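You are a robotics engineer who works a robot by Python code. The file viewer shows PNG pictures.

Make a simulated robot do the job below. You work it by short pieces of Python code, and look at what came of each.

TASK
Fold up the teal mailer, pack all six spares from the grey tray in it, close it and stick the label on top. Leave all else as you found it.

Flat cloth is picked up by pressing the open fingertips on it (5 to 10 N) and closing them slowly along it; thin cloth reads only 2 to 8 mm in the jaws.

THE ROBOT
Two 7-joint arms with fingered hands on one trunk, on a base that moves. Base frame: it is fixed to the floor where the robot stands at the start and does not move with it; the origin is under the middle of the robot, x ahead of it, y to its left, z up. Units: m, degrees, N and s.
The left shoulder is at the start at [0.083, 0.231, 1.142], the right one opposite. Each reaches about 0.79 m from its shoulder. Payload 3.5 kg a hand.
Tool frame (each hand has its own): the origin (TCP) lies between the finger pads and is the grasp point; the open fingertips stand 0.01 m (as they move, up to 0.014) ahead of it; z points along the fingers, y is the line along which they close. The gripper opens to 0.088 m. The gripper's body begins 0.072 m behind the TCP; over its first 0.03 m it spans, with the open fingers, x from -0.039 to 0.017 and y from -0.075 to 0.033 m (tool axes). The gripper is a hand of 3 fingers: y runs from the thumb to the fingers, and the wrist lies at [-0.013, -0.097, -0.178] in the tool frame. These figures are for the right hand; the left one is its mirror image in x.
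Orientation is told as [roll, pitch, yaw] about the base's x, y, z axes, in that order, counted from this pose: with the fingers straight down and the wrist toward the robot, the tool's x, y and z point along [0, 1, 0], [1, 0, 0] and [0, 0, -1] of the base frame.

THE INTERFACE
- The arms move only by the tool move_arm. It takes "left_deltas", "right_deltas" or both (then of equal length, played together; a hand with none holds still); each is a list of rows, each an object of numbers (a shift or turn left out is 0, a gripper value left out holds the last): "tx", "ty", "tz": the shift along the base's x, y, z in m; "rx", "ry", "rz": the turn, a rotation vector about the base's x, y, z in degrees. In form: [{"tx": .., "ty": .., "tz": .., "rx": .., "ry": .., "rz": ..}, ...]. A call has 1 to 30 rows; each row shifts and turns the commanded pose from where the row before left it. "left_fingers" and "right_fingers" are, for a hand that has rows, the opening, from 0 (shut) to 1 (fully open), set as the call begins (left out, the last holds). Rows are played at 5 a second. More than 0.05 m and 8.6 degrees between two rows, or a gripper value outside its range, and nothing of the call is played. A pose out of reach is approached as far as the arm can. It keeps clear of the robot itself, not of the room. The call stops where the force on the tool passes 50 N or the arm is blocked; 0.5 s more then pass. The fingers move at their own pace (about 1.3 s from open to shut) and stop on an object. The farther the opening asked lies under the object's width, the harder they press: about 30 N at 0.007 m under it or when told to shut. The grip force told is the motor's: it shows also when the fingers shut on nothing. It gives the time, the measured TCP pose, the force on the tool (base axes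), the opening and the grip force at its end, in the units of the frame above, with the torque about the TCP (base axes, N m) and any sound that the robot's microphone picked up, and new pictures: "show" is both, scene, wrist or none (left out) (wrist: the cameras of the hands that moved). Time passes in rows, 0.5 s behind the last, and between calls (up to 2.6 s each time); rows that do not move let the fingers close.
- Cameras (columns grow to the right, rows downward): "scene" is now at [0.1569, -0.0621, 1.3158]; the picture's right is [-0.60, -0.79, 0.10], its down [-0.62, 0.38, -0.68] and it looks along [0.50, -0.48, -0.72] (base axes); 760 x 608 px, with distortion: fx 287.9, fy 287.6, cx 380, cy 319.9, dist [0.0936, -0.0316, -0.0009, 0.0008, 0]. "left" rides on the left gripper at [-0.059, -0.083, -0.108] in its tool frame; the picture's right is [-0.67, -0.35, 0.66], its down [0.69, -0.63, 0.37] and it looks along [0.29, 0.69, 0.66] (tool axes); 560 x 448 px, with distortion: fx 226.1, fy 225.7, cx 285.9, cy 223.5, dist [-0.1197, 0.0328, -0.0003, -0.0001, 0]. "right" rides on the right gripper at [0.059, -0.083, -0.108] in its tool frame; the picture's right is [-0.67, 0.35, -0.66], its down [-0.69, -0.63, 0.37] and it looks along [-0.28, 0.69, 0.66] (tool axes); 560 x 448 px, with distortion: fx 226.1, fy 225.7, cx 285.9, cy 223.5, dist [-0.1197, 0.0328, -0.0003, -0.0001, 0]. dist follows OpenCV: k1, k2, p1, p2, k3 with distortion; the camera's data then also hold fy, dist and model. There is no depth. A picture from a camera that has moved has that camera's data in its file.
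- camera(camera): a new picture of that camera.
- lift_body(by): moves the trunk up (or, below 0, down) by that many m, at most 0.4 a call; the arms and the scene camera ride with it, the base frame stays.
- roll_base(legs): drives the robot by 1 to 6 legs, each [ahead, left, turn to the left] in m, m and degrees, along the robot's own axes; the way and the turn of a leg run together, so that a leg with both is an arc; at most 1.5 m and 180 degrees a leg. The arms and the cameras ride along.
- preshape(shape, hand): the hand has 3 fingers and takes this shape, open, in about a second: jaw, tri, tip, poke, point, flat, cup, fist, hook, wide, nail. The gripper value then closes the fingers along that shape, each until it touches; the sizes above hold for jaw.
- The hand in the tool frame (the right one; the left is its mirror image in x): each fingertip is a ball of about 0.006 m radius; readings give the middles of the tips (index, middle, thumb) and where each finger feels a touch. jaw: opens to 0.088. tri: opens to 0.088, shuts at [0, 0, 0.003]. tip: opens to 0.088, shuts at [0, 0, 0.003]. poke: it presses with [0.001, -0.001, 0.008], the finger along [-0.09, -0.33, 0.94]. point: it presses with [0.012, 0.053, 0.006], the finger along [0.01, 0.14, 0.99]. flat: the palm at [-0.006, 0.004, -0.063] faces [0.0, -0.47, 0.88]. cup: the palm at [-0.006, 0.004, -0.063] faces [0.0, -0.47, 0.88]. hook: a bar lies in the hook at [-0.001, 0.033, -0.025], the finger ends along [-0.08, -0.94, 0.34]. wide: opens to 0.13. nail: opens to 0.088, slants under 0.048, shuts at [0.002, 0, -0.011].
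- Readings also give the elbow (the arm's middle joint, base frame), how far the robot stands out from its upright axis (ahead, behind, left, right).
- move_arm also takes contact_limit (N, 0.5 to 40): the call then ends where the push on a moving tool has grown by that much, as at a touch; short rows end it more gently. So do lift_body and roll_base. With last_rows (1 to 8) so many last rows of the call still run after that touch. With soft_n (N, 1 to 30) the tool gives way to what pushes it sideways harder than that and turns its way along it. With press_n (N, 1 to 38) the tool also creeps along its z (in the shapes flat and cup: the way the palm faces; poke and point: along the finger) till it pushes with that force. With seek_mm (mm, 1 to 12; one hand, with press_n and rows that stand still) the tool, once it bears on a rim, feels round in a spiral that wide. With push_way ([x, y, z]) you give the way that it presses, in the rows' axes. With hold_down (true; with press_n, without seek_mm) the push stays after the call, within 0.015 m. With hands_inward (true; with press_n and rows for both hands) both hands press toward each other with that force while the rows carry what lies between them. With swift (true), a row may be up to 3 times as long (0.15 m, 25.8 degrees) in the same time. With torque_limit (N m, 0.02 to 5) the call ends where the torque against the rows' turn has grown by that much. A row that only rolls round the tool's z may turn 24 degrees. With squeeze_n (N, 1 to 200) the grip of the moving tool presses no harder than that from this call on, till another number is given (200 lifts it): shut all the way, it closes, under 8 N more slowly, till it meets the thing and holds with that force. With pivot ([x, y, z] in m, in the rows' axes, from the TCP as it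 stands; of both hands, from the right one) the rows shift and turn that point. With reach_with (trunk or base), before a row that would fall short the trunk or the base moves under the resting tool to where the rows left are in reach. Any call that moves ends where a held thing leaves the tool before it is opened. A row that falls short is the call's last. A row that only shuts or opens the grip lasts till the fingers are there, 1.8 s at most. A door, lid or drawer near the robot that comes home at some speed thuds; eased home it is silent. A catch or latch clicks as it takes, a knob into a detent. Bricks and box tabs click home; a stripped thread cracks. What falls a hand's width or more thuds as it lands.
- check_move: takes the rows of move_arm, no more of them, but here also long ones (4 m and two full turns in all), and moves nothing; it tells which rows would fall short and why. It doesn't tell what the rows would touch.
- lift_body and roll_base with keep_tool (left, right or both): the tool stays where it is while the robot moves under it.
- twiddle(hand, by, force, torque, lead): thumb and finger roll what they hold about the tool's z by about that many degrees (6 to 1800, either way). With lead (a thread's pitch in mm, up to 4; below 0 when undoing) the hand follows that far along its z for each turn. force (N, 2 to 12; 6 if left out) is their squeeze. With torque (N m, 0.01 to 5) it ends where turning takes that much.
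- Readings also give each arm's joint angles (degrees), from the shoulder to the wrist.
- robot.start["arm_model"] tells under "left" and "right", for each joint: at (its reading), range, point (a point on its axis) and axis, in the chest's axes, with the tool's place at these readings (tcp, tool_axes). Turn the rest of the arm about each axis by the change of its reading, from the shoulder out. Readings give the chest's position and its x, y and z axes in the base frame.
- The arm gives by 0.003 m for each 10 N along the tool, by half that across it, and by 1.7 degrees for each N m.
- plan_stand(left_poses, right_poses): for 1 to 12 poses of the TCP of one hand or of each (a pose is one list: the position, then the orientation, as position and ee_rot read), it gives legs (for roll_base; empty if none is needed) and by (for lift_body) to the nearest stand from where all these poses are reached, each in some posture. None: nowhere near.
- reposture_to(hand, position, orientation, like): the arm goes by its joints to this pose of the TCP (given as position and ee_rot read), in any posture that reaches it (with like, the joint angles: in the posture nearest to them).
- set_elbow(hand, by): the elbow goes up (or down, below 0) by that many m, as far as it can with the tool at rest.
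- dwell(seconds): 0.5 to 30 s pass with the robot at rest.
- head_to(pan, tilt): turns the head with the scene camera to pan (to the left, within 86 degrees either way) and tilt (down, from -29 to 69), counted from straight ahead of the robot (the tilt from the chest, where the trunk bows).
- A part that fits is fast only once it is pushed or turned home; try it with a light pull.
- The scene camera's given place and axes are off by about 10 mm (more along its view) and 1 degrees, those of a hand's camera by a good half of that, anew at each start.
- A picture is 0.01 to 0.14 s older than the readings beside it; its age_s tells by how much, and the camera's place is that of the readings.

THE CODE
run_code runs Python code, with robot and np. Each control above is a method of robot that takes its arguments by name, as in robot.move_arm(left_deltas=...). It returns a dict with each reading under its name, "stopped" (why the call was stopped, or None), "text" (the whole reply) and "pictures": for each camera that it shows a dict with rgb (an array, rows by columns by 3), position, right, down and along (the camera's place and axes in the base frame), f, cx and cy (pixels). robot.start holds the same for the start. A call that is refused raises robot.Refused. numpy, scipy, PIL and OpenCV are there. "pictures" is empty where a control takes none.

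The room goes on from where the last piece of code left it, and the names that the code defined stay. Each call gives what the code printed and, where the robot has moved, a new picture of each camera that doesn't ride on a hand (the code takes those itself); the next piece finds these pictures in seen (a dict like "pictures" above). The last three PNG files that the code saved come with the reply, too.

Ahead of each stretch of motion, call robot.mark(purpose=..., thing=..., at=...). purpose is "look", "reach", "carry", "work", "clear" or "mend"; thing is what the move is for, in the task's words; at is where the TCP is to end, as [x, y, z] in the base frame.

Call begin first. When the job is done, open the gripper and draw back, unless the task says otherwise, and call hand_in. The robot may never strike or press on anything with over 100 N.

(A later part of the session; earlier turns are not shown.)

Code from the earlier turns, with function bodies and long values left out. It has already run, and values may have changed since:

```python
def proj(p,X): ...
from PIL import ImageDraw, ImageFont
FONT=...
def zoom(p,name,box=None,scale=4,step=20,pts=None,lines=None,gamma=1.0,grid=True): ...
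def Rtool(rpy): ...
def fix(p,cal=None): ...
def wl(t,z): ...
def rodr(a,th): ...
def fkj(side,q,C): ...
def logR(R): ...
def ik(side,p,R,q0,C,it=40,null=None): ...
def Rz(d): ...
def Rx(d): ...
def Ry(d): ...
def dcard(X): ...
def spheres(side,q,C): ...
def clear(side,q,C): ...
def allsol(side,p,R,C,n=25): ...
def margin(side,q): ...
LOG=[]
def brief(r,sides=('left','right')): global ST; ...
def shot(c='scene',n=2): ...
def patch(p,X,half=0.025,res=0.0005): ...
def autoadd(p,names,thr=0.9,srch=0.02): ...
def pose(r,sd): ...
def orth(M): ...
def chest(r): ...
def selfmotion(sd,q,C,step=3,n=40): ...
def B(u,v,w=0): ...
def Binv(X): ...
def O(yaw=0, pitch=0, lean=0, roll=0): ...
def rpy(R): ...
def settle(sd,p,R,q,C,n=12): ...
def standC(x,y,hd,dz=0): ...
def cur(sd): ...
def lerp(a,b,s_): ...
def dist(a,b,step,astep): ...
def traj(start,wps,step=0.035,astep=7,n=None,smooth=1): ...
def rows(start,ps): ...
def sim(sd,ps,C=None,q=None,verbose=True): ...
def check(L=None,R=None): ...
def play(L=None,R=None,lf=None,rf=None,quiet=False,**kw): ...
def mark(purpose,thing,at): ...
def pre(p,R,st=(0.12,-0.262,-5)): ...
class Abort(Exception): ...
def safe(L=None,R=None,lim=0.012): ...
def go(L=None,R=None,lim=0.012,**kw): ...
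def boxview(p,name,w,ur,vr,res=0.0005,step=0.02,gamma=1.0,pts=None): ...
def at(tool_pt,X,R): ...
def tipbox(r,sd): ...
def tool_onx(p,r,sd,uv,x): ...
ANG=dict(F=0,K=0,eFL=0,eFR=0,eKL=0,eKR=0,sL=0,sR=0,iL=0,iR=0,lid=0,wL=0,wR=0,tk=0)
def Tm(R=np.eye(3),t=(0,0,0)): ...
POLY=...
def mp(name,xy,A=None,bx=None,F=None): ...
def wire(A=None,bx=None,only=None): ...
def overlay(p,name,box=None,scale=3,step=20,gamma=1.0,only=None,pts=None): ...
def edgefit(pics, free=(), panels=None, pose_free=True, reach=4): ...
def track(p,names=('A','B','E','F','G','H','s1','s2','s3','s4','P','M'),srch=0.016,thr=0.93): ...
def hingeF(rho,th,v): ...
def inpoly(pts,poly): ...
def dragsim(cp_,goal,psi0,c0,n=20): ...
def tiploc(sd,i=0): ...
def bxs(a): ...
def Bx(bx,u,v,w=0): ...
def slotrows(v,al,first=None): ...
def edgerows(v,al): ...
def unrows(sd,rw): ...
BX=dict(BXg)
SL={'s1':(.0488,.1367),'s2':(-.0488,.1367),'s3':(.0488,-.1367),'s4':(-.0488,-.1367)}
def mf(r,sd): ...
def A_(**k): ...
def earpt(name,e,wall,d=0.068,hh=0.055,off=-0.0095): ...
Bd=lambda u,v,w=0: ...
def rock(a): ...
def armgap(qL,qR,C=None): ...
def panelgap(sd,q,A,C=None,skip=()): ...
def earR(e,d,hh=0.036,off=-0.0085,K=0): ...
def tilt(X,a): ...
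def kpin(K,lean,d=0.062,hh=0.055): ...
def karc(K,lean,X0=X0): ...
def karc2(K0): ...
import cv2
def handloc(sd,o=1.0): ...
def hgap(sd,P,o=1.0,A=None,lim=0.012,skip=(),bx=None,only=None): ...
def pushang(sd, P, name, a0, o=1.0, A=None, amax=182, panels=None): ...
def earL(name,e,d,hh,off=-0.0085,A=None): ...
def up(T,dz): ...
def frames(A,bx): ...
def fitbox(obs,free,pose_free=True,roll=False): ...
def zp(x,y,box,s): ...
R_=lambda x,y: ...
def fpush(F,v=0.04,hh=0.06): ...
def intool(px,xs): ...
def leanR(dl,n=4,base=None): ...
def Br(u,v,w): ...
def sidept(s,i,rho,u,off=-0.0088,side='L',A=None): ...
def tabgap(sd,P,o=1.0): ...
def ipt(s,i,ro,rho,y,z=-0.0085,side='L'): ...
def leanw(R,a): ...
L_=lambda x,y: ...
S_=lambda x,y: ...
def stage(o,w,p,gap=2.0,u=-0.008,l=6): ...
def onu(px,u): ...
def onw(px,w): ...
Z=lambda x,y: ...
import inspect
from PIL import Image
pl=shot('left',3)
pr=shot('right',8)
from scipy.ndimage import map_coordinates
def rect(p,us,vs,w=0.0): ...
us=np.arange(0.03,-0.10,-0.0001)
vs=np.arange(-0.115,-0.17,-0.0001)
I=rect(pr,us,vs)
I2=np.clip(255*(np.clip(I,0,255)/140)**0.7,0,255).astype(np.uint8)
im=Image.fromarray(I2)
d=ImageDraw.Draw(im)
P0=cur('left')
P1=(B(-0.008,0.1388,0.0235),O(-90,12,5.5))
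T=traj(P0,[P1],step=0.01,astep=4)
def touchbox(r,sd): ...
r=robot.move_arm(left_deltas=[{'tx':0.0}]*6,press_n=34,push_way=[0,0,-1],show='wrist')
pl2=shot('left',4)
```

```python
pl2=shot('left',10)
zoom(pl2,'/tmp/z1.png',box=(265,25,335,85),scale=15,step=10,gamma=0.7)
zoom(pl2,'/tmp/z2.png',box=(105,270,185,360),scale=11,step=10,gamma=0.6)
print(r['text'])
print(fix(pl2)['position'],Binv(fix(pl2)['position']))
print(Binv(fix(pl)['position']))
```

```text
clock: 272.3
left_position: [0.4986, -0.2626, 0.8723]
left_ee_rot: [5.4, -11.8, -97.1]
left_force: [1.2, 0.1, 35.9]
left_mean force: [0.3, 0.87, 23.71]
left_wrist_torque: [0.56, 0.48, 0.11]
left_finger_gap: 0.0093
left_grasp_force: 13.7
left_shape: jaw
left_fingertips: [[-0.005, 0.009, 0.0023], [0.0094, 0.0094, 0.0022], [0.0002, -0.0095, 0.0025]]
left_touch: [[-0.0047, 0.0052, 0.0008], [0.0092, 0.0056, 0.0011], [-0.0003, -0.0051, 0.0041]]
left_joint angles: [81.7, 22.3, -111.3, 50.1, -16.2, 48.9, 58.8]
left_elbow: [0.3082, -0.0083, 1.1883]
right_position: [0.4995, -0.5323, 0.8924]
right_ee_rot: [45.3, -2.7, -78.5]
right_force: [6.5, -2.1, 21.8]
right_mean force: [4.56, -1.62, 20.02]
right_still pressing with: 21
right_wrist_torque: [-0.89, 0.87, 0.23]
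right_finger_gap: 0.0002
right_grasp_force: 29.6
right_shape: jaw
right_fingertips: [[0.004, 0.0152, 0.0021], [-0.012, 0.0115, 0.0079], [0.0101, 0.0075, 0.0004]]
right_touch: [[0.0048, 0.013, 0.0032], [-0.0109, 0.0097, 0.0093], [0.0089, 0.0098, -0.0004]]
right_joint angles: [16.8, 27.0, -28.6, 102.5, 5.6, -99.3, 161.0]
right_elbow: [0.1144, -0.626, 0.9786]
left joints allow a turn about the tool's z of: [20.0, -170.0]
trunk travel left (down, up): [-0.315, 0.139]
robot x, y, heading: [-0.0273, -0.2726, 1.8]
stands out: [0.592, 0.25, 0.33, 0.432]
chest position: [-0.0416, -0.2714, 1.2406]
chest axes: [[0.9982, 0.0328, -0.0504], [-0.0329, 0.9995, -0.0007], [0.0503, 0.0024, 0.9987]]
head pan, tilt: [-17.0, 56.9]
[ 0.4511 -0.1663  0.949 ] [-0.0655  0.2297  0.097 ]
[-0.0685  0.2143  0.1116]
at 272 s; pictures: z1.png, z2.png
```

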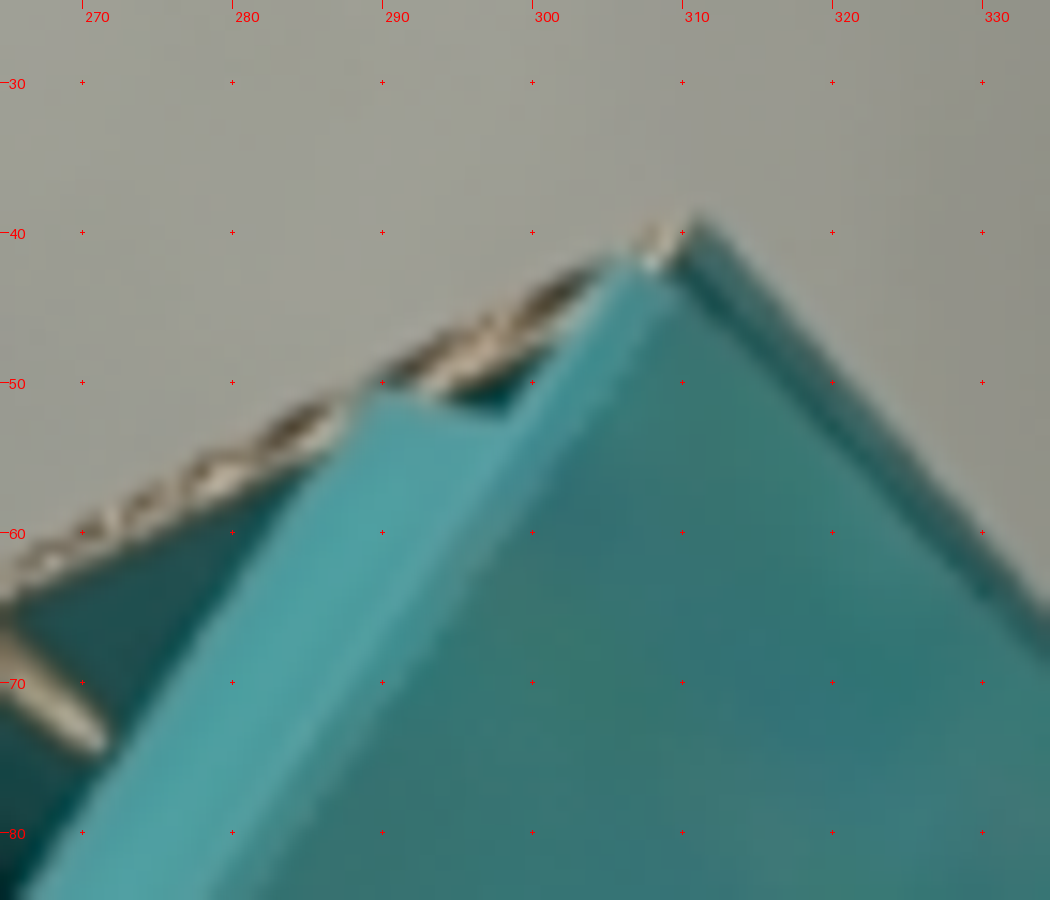

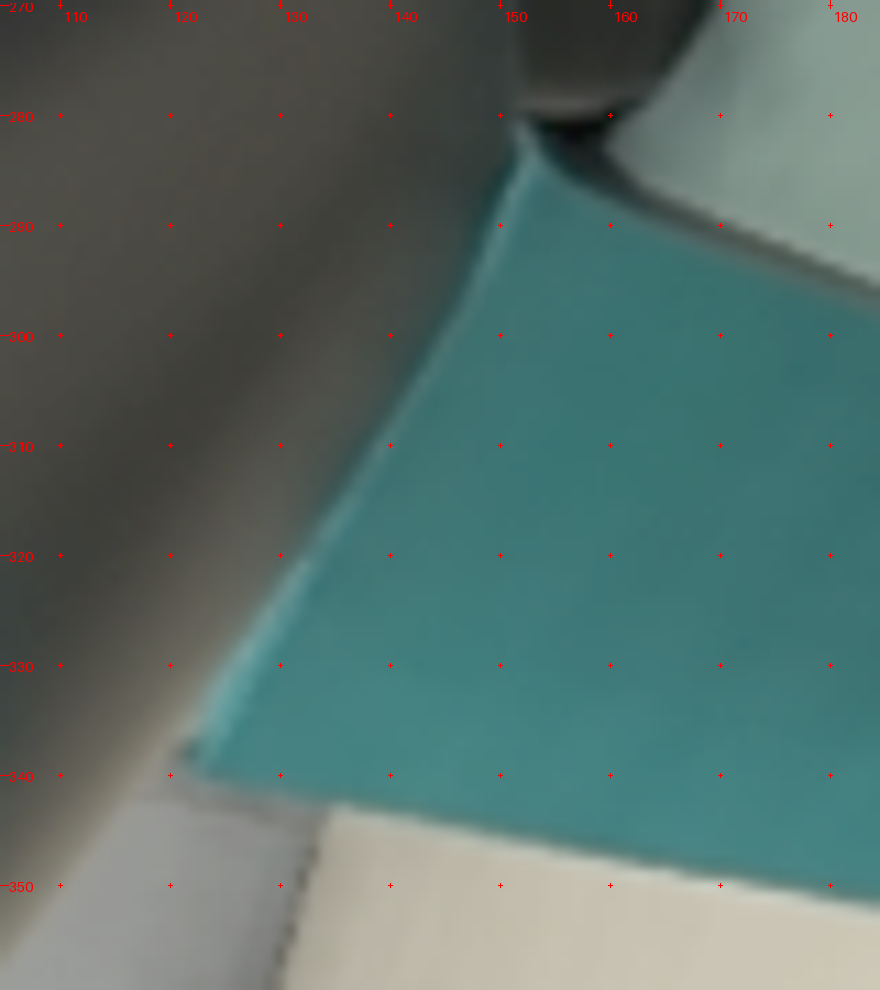

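```python
def elev_profile(p,us,v0=0.1438,ws=np.arange(0.076,0.094,0.00025)):
    pf=fix(p); out=[]
    for w in ws:
        X=np.array([B(u,v0,w) for u in us]); q=proj(pf,X)
        out.append([map_coordinates(p['rgb'][...,k].astype(float),[q[:,1],q[:,0]],order=3).mean() for k in range(3)])
    return ws,np.array(out)
for p in (pl,pl2):
    c=Binv(fix(p)['position']); print('cam',c.round(4))
    for us in (np.linspace(-0.075,-0.06,20),np.linspace(-0.045,-0.03,20)):
        ws,o=elev_profile(p,us); print([(round(w*1000,2),int(g)) for w,g in zip(ws,o[:,1])][::2])
def facerect(p,name,v0,ur,wr,res=0.0002,gamma=0.7,top=255):
    pf=fix(p); us=np.arange(ur[0],ur[1],res if ur[1]>ur[0] else -res); ws=np.arange(wr[1],wr[0],-res); U,W=np.meshgrid(us,ws)
    X=BX['c']+np.stack([U.ravel(),np.full(U.size,v0),W.ravel()],1)@Rz(BX['psi']).T
    uv=np.nan_to_num(proj(pf,X),nan=-10).astype(np.float32).reshape(U.shape+(2,))
    a=cv2.remap(p['rgb'],uv[...,0],uv[...,1],cv2.INTER_CUBIC); a=np.clip(255*(a/top)**gamma,0,255).astype(np.uint8)
    im=Image.fromarray(a); d=ImageDraw.Draw(im)
    for u in np.arange(-0.12,0.121,0.02):
        x=(u-us[0])/(us[1]-us[0]); d.line([(x,0),(x,10)],fill='red'); d.text((x-8,10),'%.0f'%(u*1000),fill='red',font=FONT)
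    for w in np.arange(-0.02,0.3,0.01):
        y=(wr[1]-w)/res; d.line([(0,y),(10,y)],fill='red'); d.text((11,y-6),'%.0f'%(w*1000),fill='red',font=FONT)
    im.save(name)
facerect(pl,'/tmp/z1.png',0.1438,(0.11,-0.11),(-0.01,0.10))
facerect(pl2,'/tmp/z2.png',0.1438,(0.11,-0.11),(-0.01,0.10))
```

```text
cam [-0.0685  0.2143  0.1116]
[(np.float64(76.0), 81), (np.float64(76.5), 81), (np.float64(77.0), 81), (np.float64(77.5), 81), (np.float64(78.0), 81), (np.float64(78.5), 81), (np.float64(79.0), 82), (np.float64(79.5), 82), (np.float64(80.0), 83), (np.float64(80.5), 83), (np.float64(81.0), 82), (np.float64(81.5), 81), (np.float64(82.0), 80), (np.float64(82.5), 80), (np.float64(83.0), 79), (np.float64(83.5), 79), (np.float64(84.0), 78), (np.float64(84.5), 78), (np.float64(85.0), 81), (np.float64(85.5), 98), (np.float64(86.0), 108), (np.float64(86.5), 122), (np.float64(87.0), 124), (np.float64(87.5), 128), (np.float64(88.0), 131), (np.float64(88.5), 131), (np.float64(89.0), 128), (np.float64(89.5), 126), (np.float64(90.0), 123), (np.float64(90.5), 113), (np.float64(91.0), 41), (np.float64(91.5), 36), (np.float64(92.0), 37), (np.float64(92.5), 37), (np.float64(93.0), 37), (np.float64(93.5), 37)]
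[(np.float64(76.0), 53), (np.float64(76.5), 53), (np.float64(77.0), 52), (np.float64(77.5), 52), (np.float64(78.0), 52), (np.float64(78.5), 52), (np.float64(79.0), 53), (np.float64(79.5), 53), (np.float64(80.0), 53), (np.float64(80.5), 53), (np.float64(81.0), 52), (np.float64(81.5), 51), (np.float64(82.0), 51), (np.float64(82.5), 50), (np.float64(83.0), 50), (np.float64(83.5), 50), (np.float64(84.0), 49), (np.float64(84.5), 48), (np.float64(85.0), 49), (np.float64(85.5), 57), (np.float64(86.0), 64), (np.float64(86.5), 71), (np.float64(87.0), 73), (np.float64(87.5), 74), (np.float64(88.0), 74), (np.float64(88.5), 71), (np.float64(89.0), 68), (np.float64(89.5), 64), (np.float64(90.0), 62), (np.float64(90.5), 58), (np.float64(91.0), 37), (np.float64(91.5), 37), (np.float64(92.0), 40), (np.float64(92.5), 47), (np.float64(93.0), 53), (np.float64(93.5), 58)]
cam [-0.0655  0.2297  0.097 ]
[(np.float64(76.0), 80), (np.float64(76.5), 81), (np.float64(77.0), 81), (np.float64(77.5), 81), (np.float64(78.0), 81), (np.float64(78.5), 80), (np.float64(79.0), 80), (np.float64(79.5), 79), (np.float64(80.0), 78), (np.float64(80.5), 78), (np.float64(81.0), 77), (np.float64(81.5), 77), (np.float64(82.0), 77), (np.float64(82.5), 76), (np.float64(83.0), 83), (np.float64(83.5), 96), (np.float64(84.0), 113), (np.float64(84.5), 124), (np.float64(85.0), 127), (np.float64(85.5), 130), (np.float64(86.0), 128), (np.float64(86.5), 124), (np.float64(87.0), 117), (np.float64(87.5), 45), (np.float64(88.0), 34), (np.float64(88.5), 34), (np.float64(89.0), 32), (np.float64(89.5), 31), (np.float64(90.0), 30), (np.float64(90.5), 28), (np.float64(91.0), 27), (np.float64(91.5), 25), (np.float64(92.0), 27), (np.float64(92.5), 32), (np.float64(93.0), 37), (np.float64(93.5), 38)]
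[(np.float64(76.0), 61), (np.float64(76.5), 61), (np.float64(77.0), 61), (np.float64(77.5), 61), (np.float64(78.0), 61), (np.float64(78.5), 61), (np.float64(79.0), 60), (np.float64(79.5), 59), (np.float64(80.0), 59), (np.float64(80.5), 58), (np.float64(81.0), 57), (np.float64(81.5), 56), (np.float64(82.0), 56), (np.float64(82.5), 55), (np.float64(83.0), 59), (np.float64(83.5), 69), (np.float64(84.0), 82), (np.float64(84.5), 89), (np.float64(85.0), 91), (np.float64(85.5), 93), (np.float64(86.0), 91), (np.float64(86.5), 88), (np.float64(87.0), 84), (np.float64(87.5), 60), (np.float64(88.0), 57), (np.float64(88.5), 62), (np.float64(89.0), 68), (np.float64(89.5), 73), (np.float64(90.0), 73), (np.float64(90.5), 75), (np.float64(91.0), 78), (np.float64(91.5), 83), (np.float64(92.0), 95), (np.float64(92.5), 111), (np.float64(93.0), 116), (np.float64(93.5), 120)]
at 272 s; pictures: z1.png, z2.png
```

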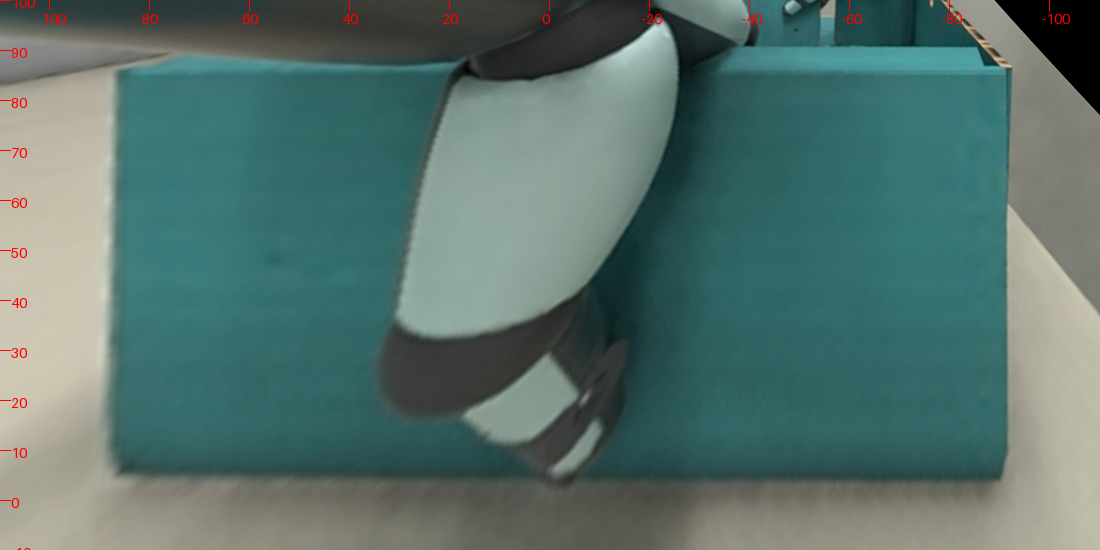

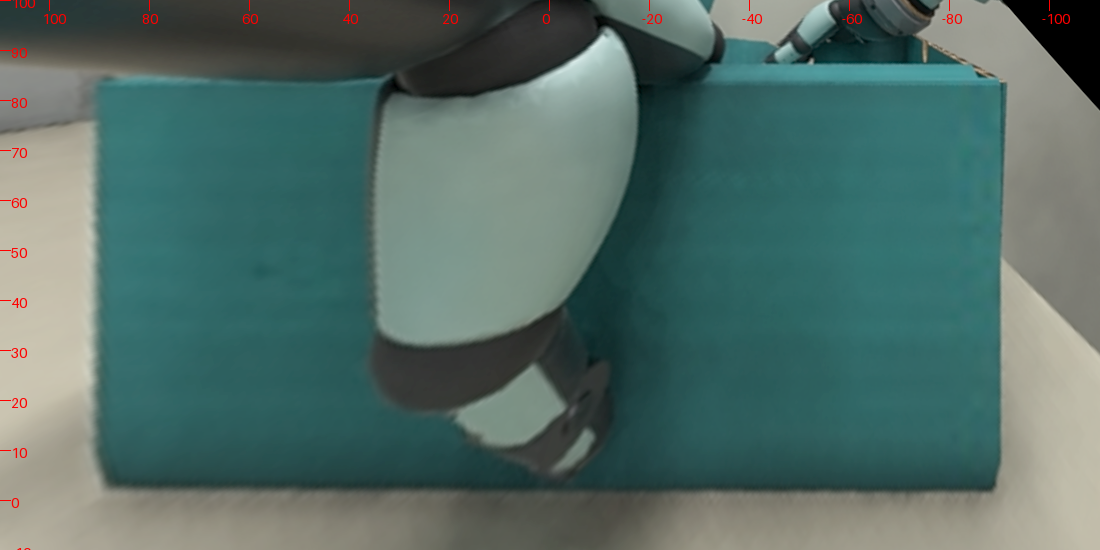

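```python
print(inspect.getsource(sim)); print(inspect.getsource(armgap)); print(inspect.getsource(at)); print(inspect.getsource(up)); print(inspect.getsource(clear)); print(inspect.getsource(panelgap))
ANG['iL']=179
P0=cur('right'); print(Binv(P0[0]))
def handhand(PL,oL,PR,oR):
    SL_,NL=handloc('left',oL); SR,NR=handloc('right',oR)
    XL=PL[0]+SL_[:,:3]@PL[1].T; XR=PR[0]+SR[:,:3]@PR[1].T
    D=np.linalg.norm(XL[:,None]-XR[None],axis=2)-SL_[:,3][:,None]-SR[:,3][None]
    i,j=np.unravel_index(D.argmin(),D.shape); return round(D.min()*1000,1),NL[i],NR[j]
for yaw,pit,ln in ((80,5,10),(70,5,10),(60,5,5),(90,5,10)):
    Rn=O(yaw,pit,ln); o=0.4
    tp=np.array([-0.002,0.006+0.0437*o,0.0025])
    Pp=(B(-0.06,0.135,0.086+0.006)-Rn@tp,Rn)
    Ph=(Pp[0]+Bd(0,-0.02,0.015),Rn)
    wps=[(P0[0]+Bd(-0.015,0,0.075),P0[1]),(B(-0.03,-0.02,0.135),O(0,5,20)),Ph,Pp]
    T=traj(P0,wps,step=0.04,astep=8)
    print(yaw,len(T),handhand(cur('left'),0.05,Pp,o),hgap('right',Pp,o,lim=0.015))
    try: safe(R=T)
    except Abort as e: print('abort',e)
    print('cam',Binv(Pp[0]+Rn@np.array([0.059,-0.083,-0.108])).round(3))
```

```text
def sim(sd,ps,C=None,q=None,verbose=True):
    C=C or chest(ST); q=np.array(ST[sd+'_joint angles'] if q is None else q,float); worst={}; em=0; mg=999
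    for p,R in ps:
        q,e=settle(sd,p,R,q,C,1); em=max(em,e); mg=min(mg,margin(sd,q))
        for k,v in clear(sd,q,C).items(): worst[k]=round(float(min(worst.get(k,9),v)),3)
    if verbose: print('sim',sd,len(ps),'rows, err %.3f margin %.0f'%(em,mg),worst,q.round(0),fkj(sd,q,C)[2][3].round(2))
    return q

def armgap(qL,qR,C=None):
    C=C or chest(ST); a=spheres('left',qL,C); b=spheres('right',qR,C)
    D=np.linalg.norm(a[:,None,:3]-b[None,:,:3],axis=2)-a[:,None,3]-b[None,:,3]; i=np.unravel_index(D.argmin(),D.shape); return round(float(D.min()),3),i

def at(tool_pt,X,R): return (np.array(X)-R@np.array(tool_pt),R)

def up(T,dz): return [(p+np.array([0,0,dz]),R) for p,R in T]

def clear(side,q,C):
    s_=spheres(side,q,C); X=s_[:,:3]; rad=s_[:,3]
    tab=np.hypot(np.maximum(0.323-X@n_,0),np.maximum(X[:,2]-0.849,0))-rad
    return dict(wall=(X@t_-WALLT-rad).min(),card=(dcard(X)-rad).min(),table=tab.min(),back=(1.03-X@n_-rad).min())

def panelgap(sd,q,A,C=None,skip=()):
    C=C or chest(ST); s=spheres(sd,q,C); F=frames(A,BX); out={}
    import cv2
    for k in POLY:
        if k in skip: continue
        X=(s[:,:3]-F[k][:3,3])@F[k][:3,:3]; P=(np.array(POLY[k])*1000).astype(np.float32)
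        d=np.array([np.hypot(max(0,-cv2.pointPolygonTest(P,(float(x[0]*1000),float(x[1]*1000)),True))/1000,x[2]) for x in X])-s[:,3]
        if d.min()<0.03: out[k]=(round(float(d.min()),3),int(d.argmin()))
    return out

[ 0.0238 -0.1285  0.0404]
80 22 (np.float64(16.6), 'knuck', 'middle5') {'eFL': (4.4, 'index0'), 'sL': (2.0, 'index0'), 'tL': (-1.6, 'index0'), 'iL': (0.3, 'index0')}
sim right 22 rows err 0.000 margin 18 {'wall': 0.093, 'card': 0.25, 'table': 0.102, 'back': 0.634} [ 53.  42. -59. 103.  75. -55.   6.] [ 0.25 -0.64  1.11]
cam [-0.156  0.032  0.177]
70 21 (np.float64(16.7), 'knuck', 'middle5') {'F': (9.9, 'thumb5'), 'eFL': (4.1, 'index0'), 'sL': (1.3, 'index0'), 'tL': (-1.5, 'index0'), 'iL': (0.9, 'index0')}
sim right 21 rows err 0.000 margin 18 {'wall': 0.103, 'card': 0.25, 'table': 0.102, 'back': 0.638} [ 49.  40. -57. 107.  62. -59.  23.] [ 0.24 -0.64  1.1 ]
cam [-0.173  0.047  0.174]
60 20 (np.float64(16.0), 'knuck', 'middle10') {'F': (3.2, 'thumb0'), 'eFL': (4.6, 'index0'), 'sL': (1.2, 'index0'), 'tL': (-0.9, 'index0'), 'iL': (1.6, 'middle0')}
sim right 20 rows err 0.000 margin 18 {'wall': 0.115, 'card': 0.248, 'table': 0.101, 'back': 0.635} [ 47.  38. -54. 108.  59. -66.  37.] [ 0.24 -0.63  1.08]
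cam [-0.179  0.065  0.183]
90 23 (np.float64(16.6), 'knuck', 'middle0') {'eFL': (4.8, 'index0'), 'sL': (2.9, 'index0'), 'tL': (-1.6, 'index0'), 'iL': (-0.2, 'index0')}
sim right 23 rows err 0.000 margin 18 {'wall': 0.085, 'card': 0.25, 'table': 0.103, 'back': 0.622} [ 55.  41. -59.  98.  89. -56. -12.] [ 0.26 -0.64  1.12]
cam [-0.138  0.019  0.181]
at 272 s; pictures: scene
```

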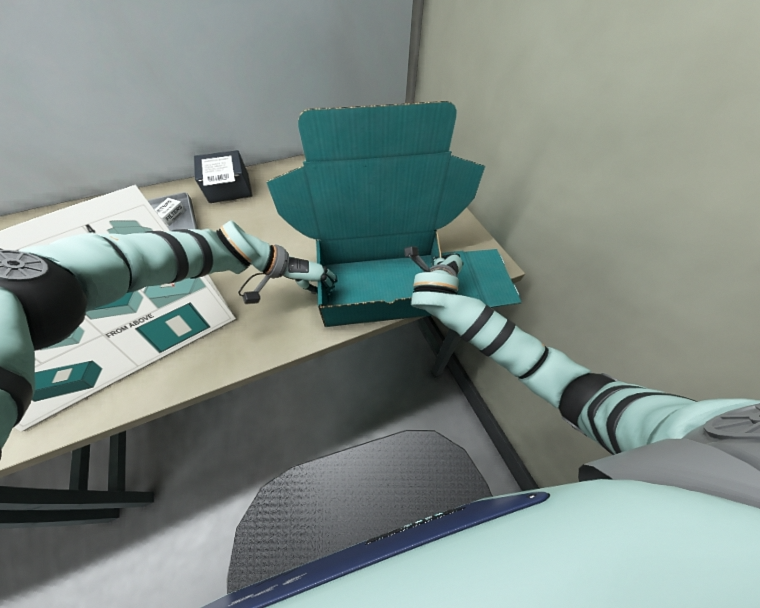

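```python
P0=cur('right')
Pa=(P0[0]+Bd(-0.012,0,0.078),P0[1])
Pv=(B(0.0,0.045,0.085),O(80,5,3))
T=[P0,P0,P0]+traj(P0,[Pa,(B(-0.01,-0.04,0.125),O(-5,5,22)),Pv],step=0.03,astep=8)
for k in range(0,len(T),2): print(k,Binv(T[k][0]).round(3),hgap('right',T[k],0.4,lim=0.012),handhand(cur('left'),0.05,T[k],0.4)[0])
T=[(T[0][0]+[0,0,0.004],T[0][1]),(T[0][0]+[0,0,0.007],T[0][1])]+up(T[2:],0.009)
mark('reach','teal mailer: top of the left inner wall',Pv[0])
r=go(R=T,rf=0.4)
brief(r,['left'])
pr=shot('right',10); zoom(pr,'/tmp/z1.png',scale=2,gamma=0.7)
```

```text
0 [ 0.024 -0.128  0.04 ] {'F': (-8.3, 'body'), 'eFR': (-2.7, 'palm'), 'eKR': (6.3, 'index0')} 152.1
2 [ 0.024 -0.128  0.04 ] {'F': (-8.3, 'body'), 'eFR': (-2.7, 'palm'), 'eKR': (6.3, 'index0')} 152.1
4 [ 0.015 -0.128  0.099] {} 180.8
6 [ 0.007 -0.109  0.12 ] {} 170.4
8 [ 0.002 -0.09   0.121] {} 154.7
10 [-0.003 -0.07   0.123] {} 146.3
12 [-0.005 -0.052  0.121] {} 148.6
14 [-0.007 -0.034  0.118] {} 138.2
16 [-0.007 -0.016  0.114] {} 113.9
18 [-0.005 -0.001  0.107] {} 91.8
20 [-0.004  0.014  0.099] {} 70.4
22 [-0.002  0.03   0.092] {} 49.9
24 [0.    0.045 0.085] {} 31.1
sim right 25 rows err 0.000 margin 15 {'wall': 0.078, 'card': 0.305, 'table': 0.068, 'back': 0.578} [ 52.  44. -50.  86. 102. -62. -19.] [ 0.25 -0.66  1.12]
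t 277.9 stopped: None
  right [0.4973, -0.3558, 0.937] [-1.1, -4.5, 72.3] F [-0.5, -0.4, -0.5] T [-0.02, -0.01, -0.04] gap 0.0349 0.1 jaw
    q [66.9, 50.4, -74.9, 86.3, 112.0, -43.5, -22.2] elb [0.2806, -0.6617, 1.1828] {'wall': 0.101, 'card': 0.301, 'table': 0.128, 'back': 0.577}
  >> left_touch: [[-0.0055, 0.0044, 0.0004], [0.0091, 0.0043, 0.0017], [0.0004, -0.0049, 0.0031]]
  >> right joints allow a turn about the tool's z of: [10.0, -220.0]
    box right [0.0017 0.0467 0.085 ] miss mm [ 1.9  1.5 -9. ]
t 277.9 stopped: None
  left [0.499, -0.2625, 0.8722] [5.2, -12.3, -97.3] F [-1.6, 3.3, 35.6] T [0.33, 0.4, 0.06] gap 0.0094 13.9 jaw
    q [81.6, 22.7, -111.1, 50.6, -16.1, 48.9, 58.5] elb [0.3079, -0.0072, 1.1868] {'wall': 0.518, 'card': 0.067, 'table': 0.057, 'back': 0.501}
  >> left_touch: [[-0.0055, 0.0044, 0.0004], [0.0091, 0.0043, 0.0017], [0.0004, -0.0049, 0.0031]]
  >> right joints allow a turn about the tool's z of: [10.0, -220.0]
at 278 s; pictures: scene, z1.png
```

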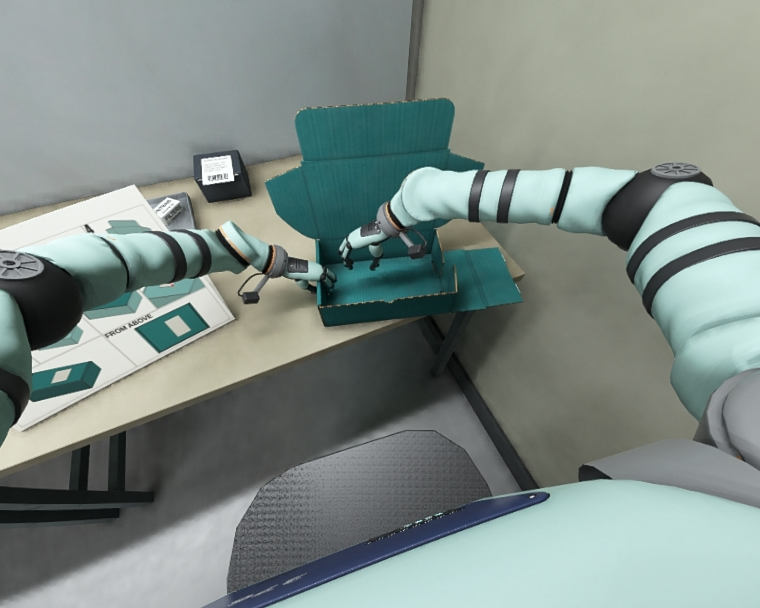

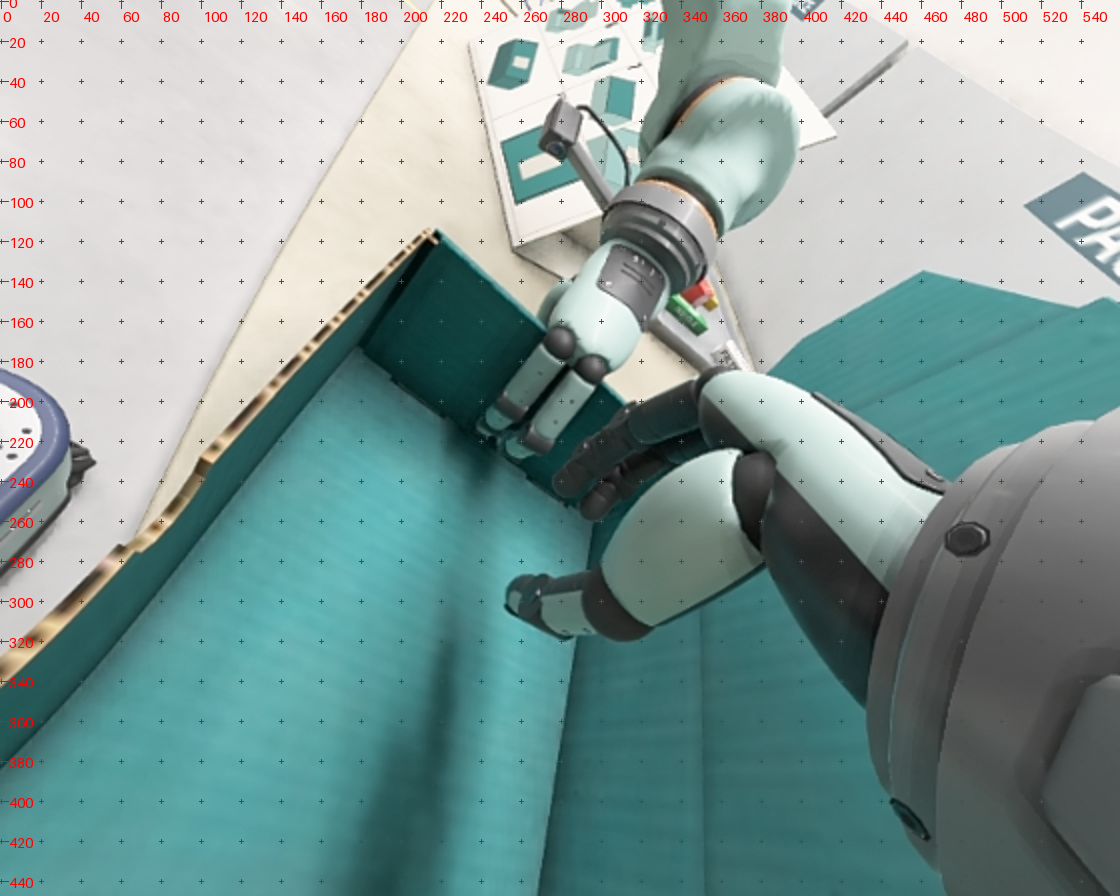

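```python
pr=shot('right',20)
zoom(pr,'/tmp/z1.png',box=(172,160,252,230),scale=14,step=10,gamma=0.5)
zoom(pr,'/tmp/z2.png',box=(245,215,305,275),scale=16,step=10,gamma=0.5)
facerect(pr,'/tmp/z3.png',0.135,(-0.11,0.11),(-0.02,0.10),gamma=0.6,top=130)
print(Binv(fix(pr)['position']))
```

```text
[-0.0802 -0.0354  0.1913]
at 278 s; pictures: z1.png, z2.png, z3.png
```

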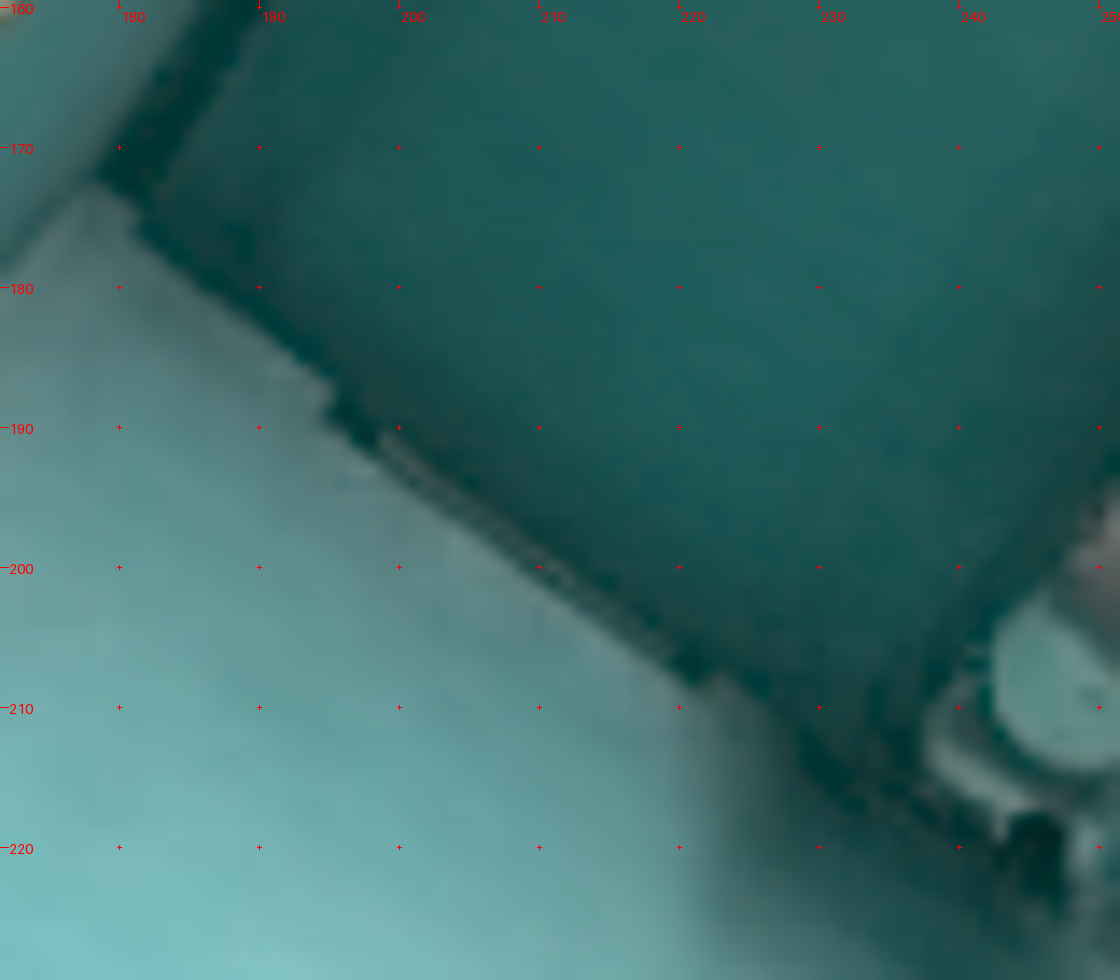

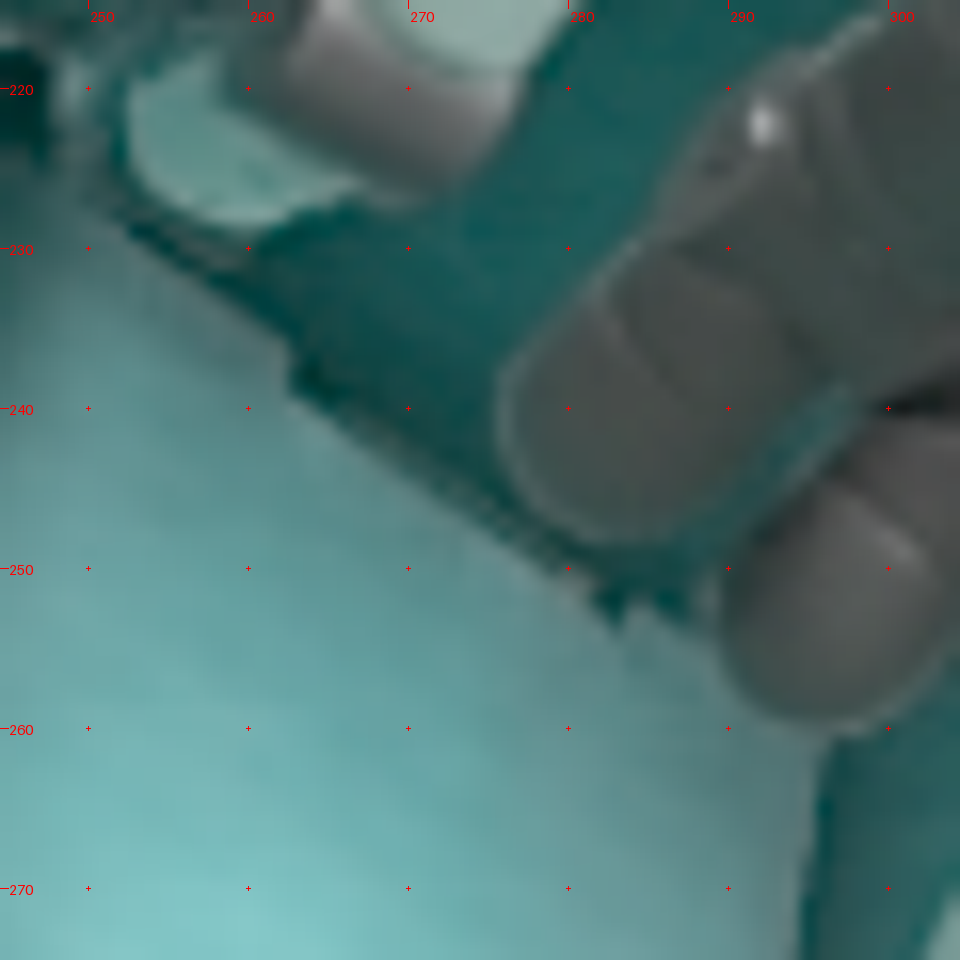

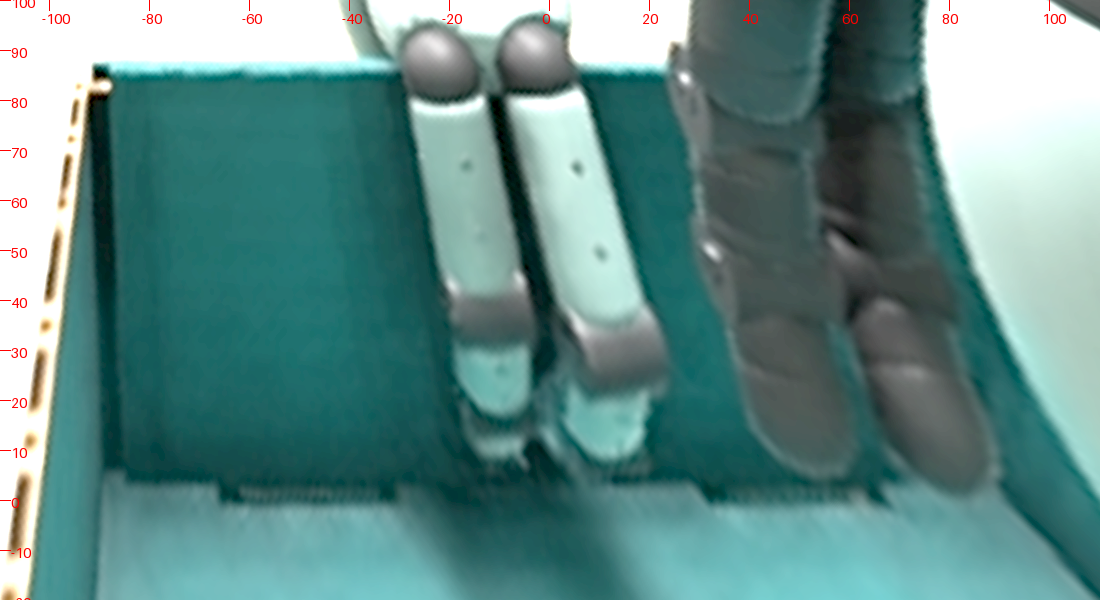

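```python
pics={k:v for k,v in globals().items() if isinstance(v,dict) and 'rgb' in v and 'position' in v}
print([(k,v.get('cam'),np.round(v['position'],2).tolist()) for k,v in pics.items()])
ps=shot('scene',20)
zoom(ps,'/tmp/z1.png',box=(440,235,535,320),scale=11,step=10,gamma=0.7)
print(POLY['iL'],POLY['eFL'],POLY['eKL'])
```

```text
[('S2', 'scene', [0.17, 0.03, 1.31]), ('p', 'left', [0.44, -0.15, 0.96]), ('Sf', 'scene', [0.17, -0.06, 1.31]), ('S2f', 'scene', [0.18, 0.04, 1.31]), ('Lf', 'left', [0.4, -0.09, 1.25]), ('Rf', 'right', [0.23, -0.36, 1.09]), ('S3', 'scene', [0.1, 0.03, 1.5]), ('L3', 'left', [0.39, -0.1, 1.42]), ('R3', 'right', [0.23, -0.36, 1.24]), ('S4', 'scene', [0.2, -0.27, 1.47]), ('L4', 'left', [0.46, -0.32, 1.24]), ('R4', 'right', [0.36, -0.5, 1.06]), ('R5', 'right', [0.33, -0.42, 0.99]), ('L5', 'left', [0.48, -0.33, 0.97]), ('R6', 'right', [0.34, -0.4, 0.94]), ('S7', 'scene', [0.19, -0.26, 1.47]), ('L7', 'left', [0.48, -0.33, 0.97]), ('S8', 'scene', [0.06, -0.29, 1.47]), ('L8', 'left', [0.35, -0.32, 0.97]), ('R8', 'right', [0.22, -0.41, 0.96]), ('S9', 'scene', [0.07, -0.29, 1.42]), ('L9', 'left', [0.29, -0.41, 0.95]), ('R9', 'right', [0.62, -0.56, 1.01]), ('Sa', 'scene', [0.07, -0.29, 1.42]), ('Sb', 'scene', [0.07, -0.29, 1.42]), ('ps', 'scene', [0.07, -0.29, 1.42]), ('pl', 'left', [0.44, -0.17, 0.97]), ('pr', 'right', [0.41, -0.42, 1.04]), ('pf', 'right', [0.44, -0.45, 1.01]), ('pl2', 'left', [0.44, -0.15, 0.96])]
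[(0, -0.088), (0.082, -0.0853), (0.082, 0.0853), (0, 0.088)] [[0.     0.003 ]
 [0.0885 0.003 ]
 [0.0885 0.064 ]
 [0.064  0.076 ]
 [0.     0.0795]] [[ 0.     -0.003 ]
 [ 0.0885 -0.003 ]
 [ 0.0885 -0.064 ]
 [ 0.064  -0.076 ]
 [ 0.     -0.0795]]
at 278 s; pictures: z1.png
```

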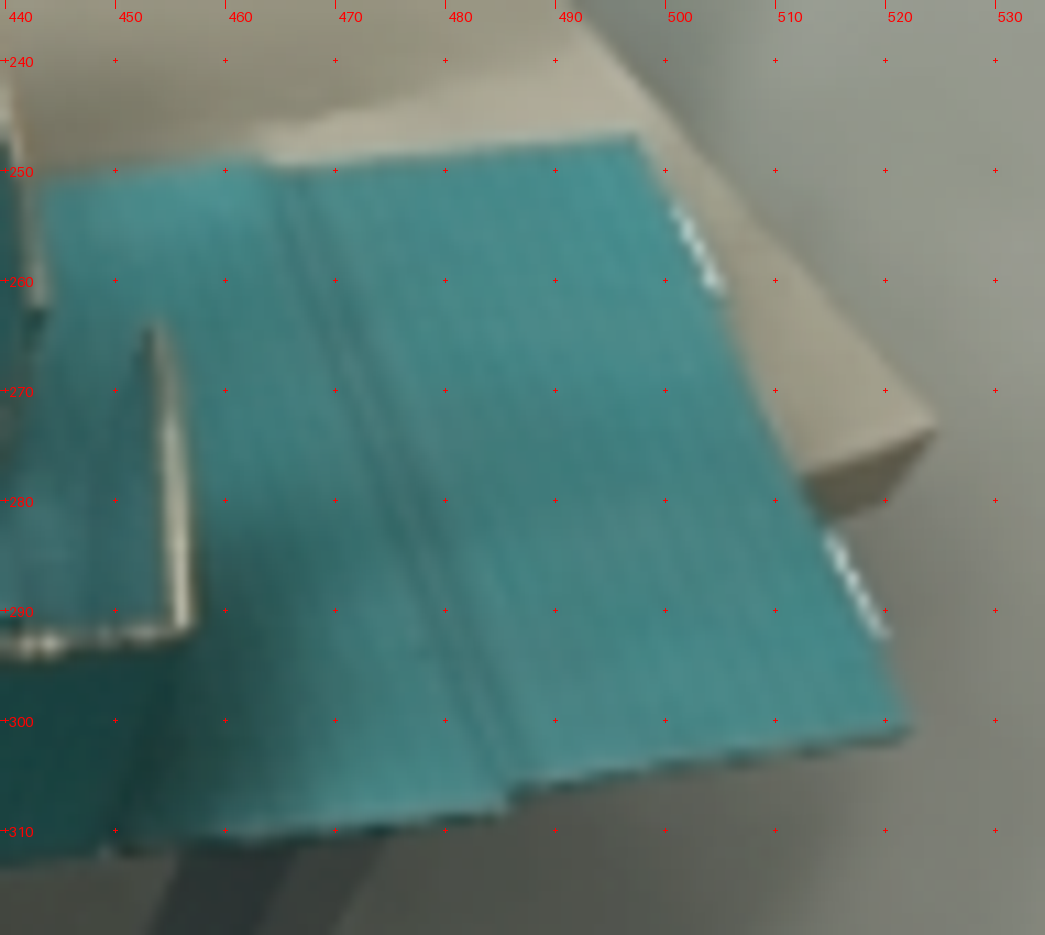

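```python
def prof(p,u0,u1,v0,ws):
    pf=fix(p); us=np.linspace(u0,u1,40); out=[]
    for w in ws:
        q=proj(pf,np.array([B(u,v0,w) for u in us]))
        out.append([map_coordinates(p['rgb'][...,k].astype(float),[q[:,1],q[:,0]],order=3).mean() for k in range(3)])
    return np.array(out)
ws=np.arange(0.009,-0.004,-0.0005)
cols=[(-0.080,-0.070),(-0.065,-0.063),(-0.058,-0.048),(-0.048,-0.038),(0.018,0.026),(0.04,0.058),(-0.0885,-0.087)]
Pf=[prof(pr,a,b,0.135,ws) for a,b in cols]
print(cols)
for i,w in enumerate(ws): print('%5.1f'%(w*1000),' | '.join('%3d %3d %3d'%tuple(P[i]) for P in Pf))
facerect(pr,'/tmp/z3.png',0.135,(-0.095,-0.02),(-0.01,0.025),res=0.00007,gamma=0.6,top=90)
```

```text
[(-0.08, -0.07), (-0.065, -0.063), (-0.058, -0.048), (-0.048, -0.038), (0.018, 0.026), (0.04, 0.058), (-0.0885, -0.087)]
  9.0   1  16  15 |   2  17  18 |   2  20  19 |   2  20  20 |   2  20  19 |  11  25  24 |   0  10  10
  8.5   1  15  15 |   2  18  17 |   2  19  19 |   2  20  19 |   2  19  18 |  11  25  24 |   0  10  10
  8.0   1  15  15 |   1  18  17 |   2  19  19 |   2  19  19 |   3  19  18 |  11  26  25 |   0   9   9
  7.5   1  15  15 |   1  17  16 |   2  19  18 |   2  19  19 |   3  19  18 |  11  26  25 |   0   9   9
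  7.0   1  14  14 |   1  17  16 |   2  18  18 |   2  19  18 |   3  19  18 |  11  26  25 |   0  11  11
  6.5   0  14  14 |   2  16  16 |   1  18  17 |   2  18  18 |   3  19  18 |  11  26  26 |   1  14  14
  6.0   0  14  13 |   2  16  16 |   1  17  17 |   2  18  18 |   2  18  17 |  10  26  25 |   4  18  18
  5.5   0  13  13 |   2  17  16 |   1  17  16 |   2  18  17 |   1  16  16 |   9  25  24 |   9  23  23
  5.0   0  13  12 |   2  17  16 |   1  16  16 |   1  17  17 |   0  16  15 |   7  23  22 |  12  27  27
  4.5   0  13  13 |   2  16  15 |   1  15  15 |   1  16  16 |   0  17  16 |   4  20  19 |  14  30  30
  4.0   1  16  15 |   2  16  15 |   0  15  14 |   0  16  15 |   2  20  19 |   2  19  18 |  14  31  31
  3.5   4  21  21 |   1  15  14 |   0  14  14 |   0  15  14 |   7  25  25 |   2  18  17 |  14  32  32
  3.0  10  28  28 |   0  14  13 |   1  15  14 |   1  16  15 |  12  31  31 |   3  20  18 |  14  32  32
  2.5  16  34  34 |   0  13  12 |   4  18  17 |   4  18  17 |  17  37  37 |   5  22  21 |  14  33  33
  2.0  19  39  39 |   0  12  11 |   6  20  19 |   6  21  20 |  21  42  42 |   7  24  23 |  14  34  34
  1.5  21  42  42 |   0  11  10 |   8  22  21 |   8  23  22 |  24  46  46 |   8  26  25 |  15  35  34
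  1.0  21  43  43 |   0  11  10 |   8  23  22 |   7  24  23 |  25  48  48 |   8  27  26 |  16  36  35
  0.5  20  43  43 |   0  13  12 |   7  23  22 |   6  23  22 |  24  49  49 |   8  29  27 |  17  37  37
 -0.0  20  43  43 |   2  18  17 |   7  24  24 |   5  25  24 |  23  49  49 |  10  32  31 |  18  38  38
 -0.5  19  43  43 |   8  27  26 |  10  30  29 |   9  30  30 |  23  49  49 |  15  38  37 |  19  40  40
 -1.0  19  43  43 |  16  36  35 |  17  38  38 |  17  40  40 |  22  49  49 |  20  46  45 |  20  41  41
 -1.5  19  43  44 |  23  44  43 |  25  48  48 |  26  51  51 |  22  49  49 |  26  54  54 |  20  43  42
 -2.0  20  44  44 |  27  50  49 |  31  57  56 |  32  60  60 |  21  49  50 |  31  61  61 |  21  44  43
 -2.5  20  45  45 |  28  53  53 |  35  62  62 |  35  65  65 |  21  50  50 |  34  66  66 |  22  45  44
 -3.0  21  47  47 |  28  55  55 |  35  64  64 |  35  66  66 |  22  51  51 |  34  68  68 |  23  46  45
 -3.5  21  48  48 |  28  56  56 |  34  64  64 |  34  66  66 |  22  53  53 |  34  69  69 |  23  46  46
at 278 s; pictures: z3.png
```

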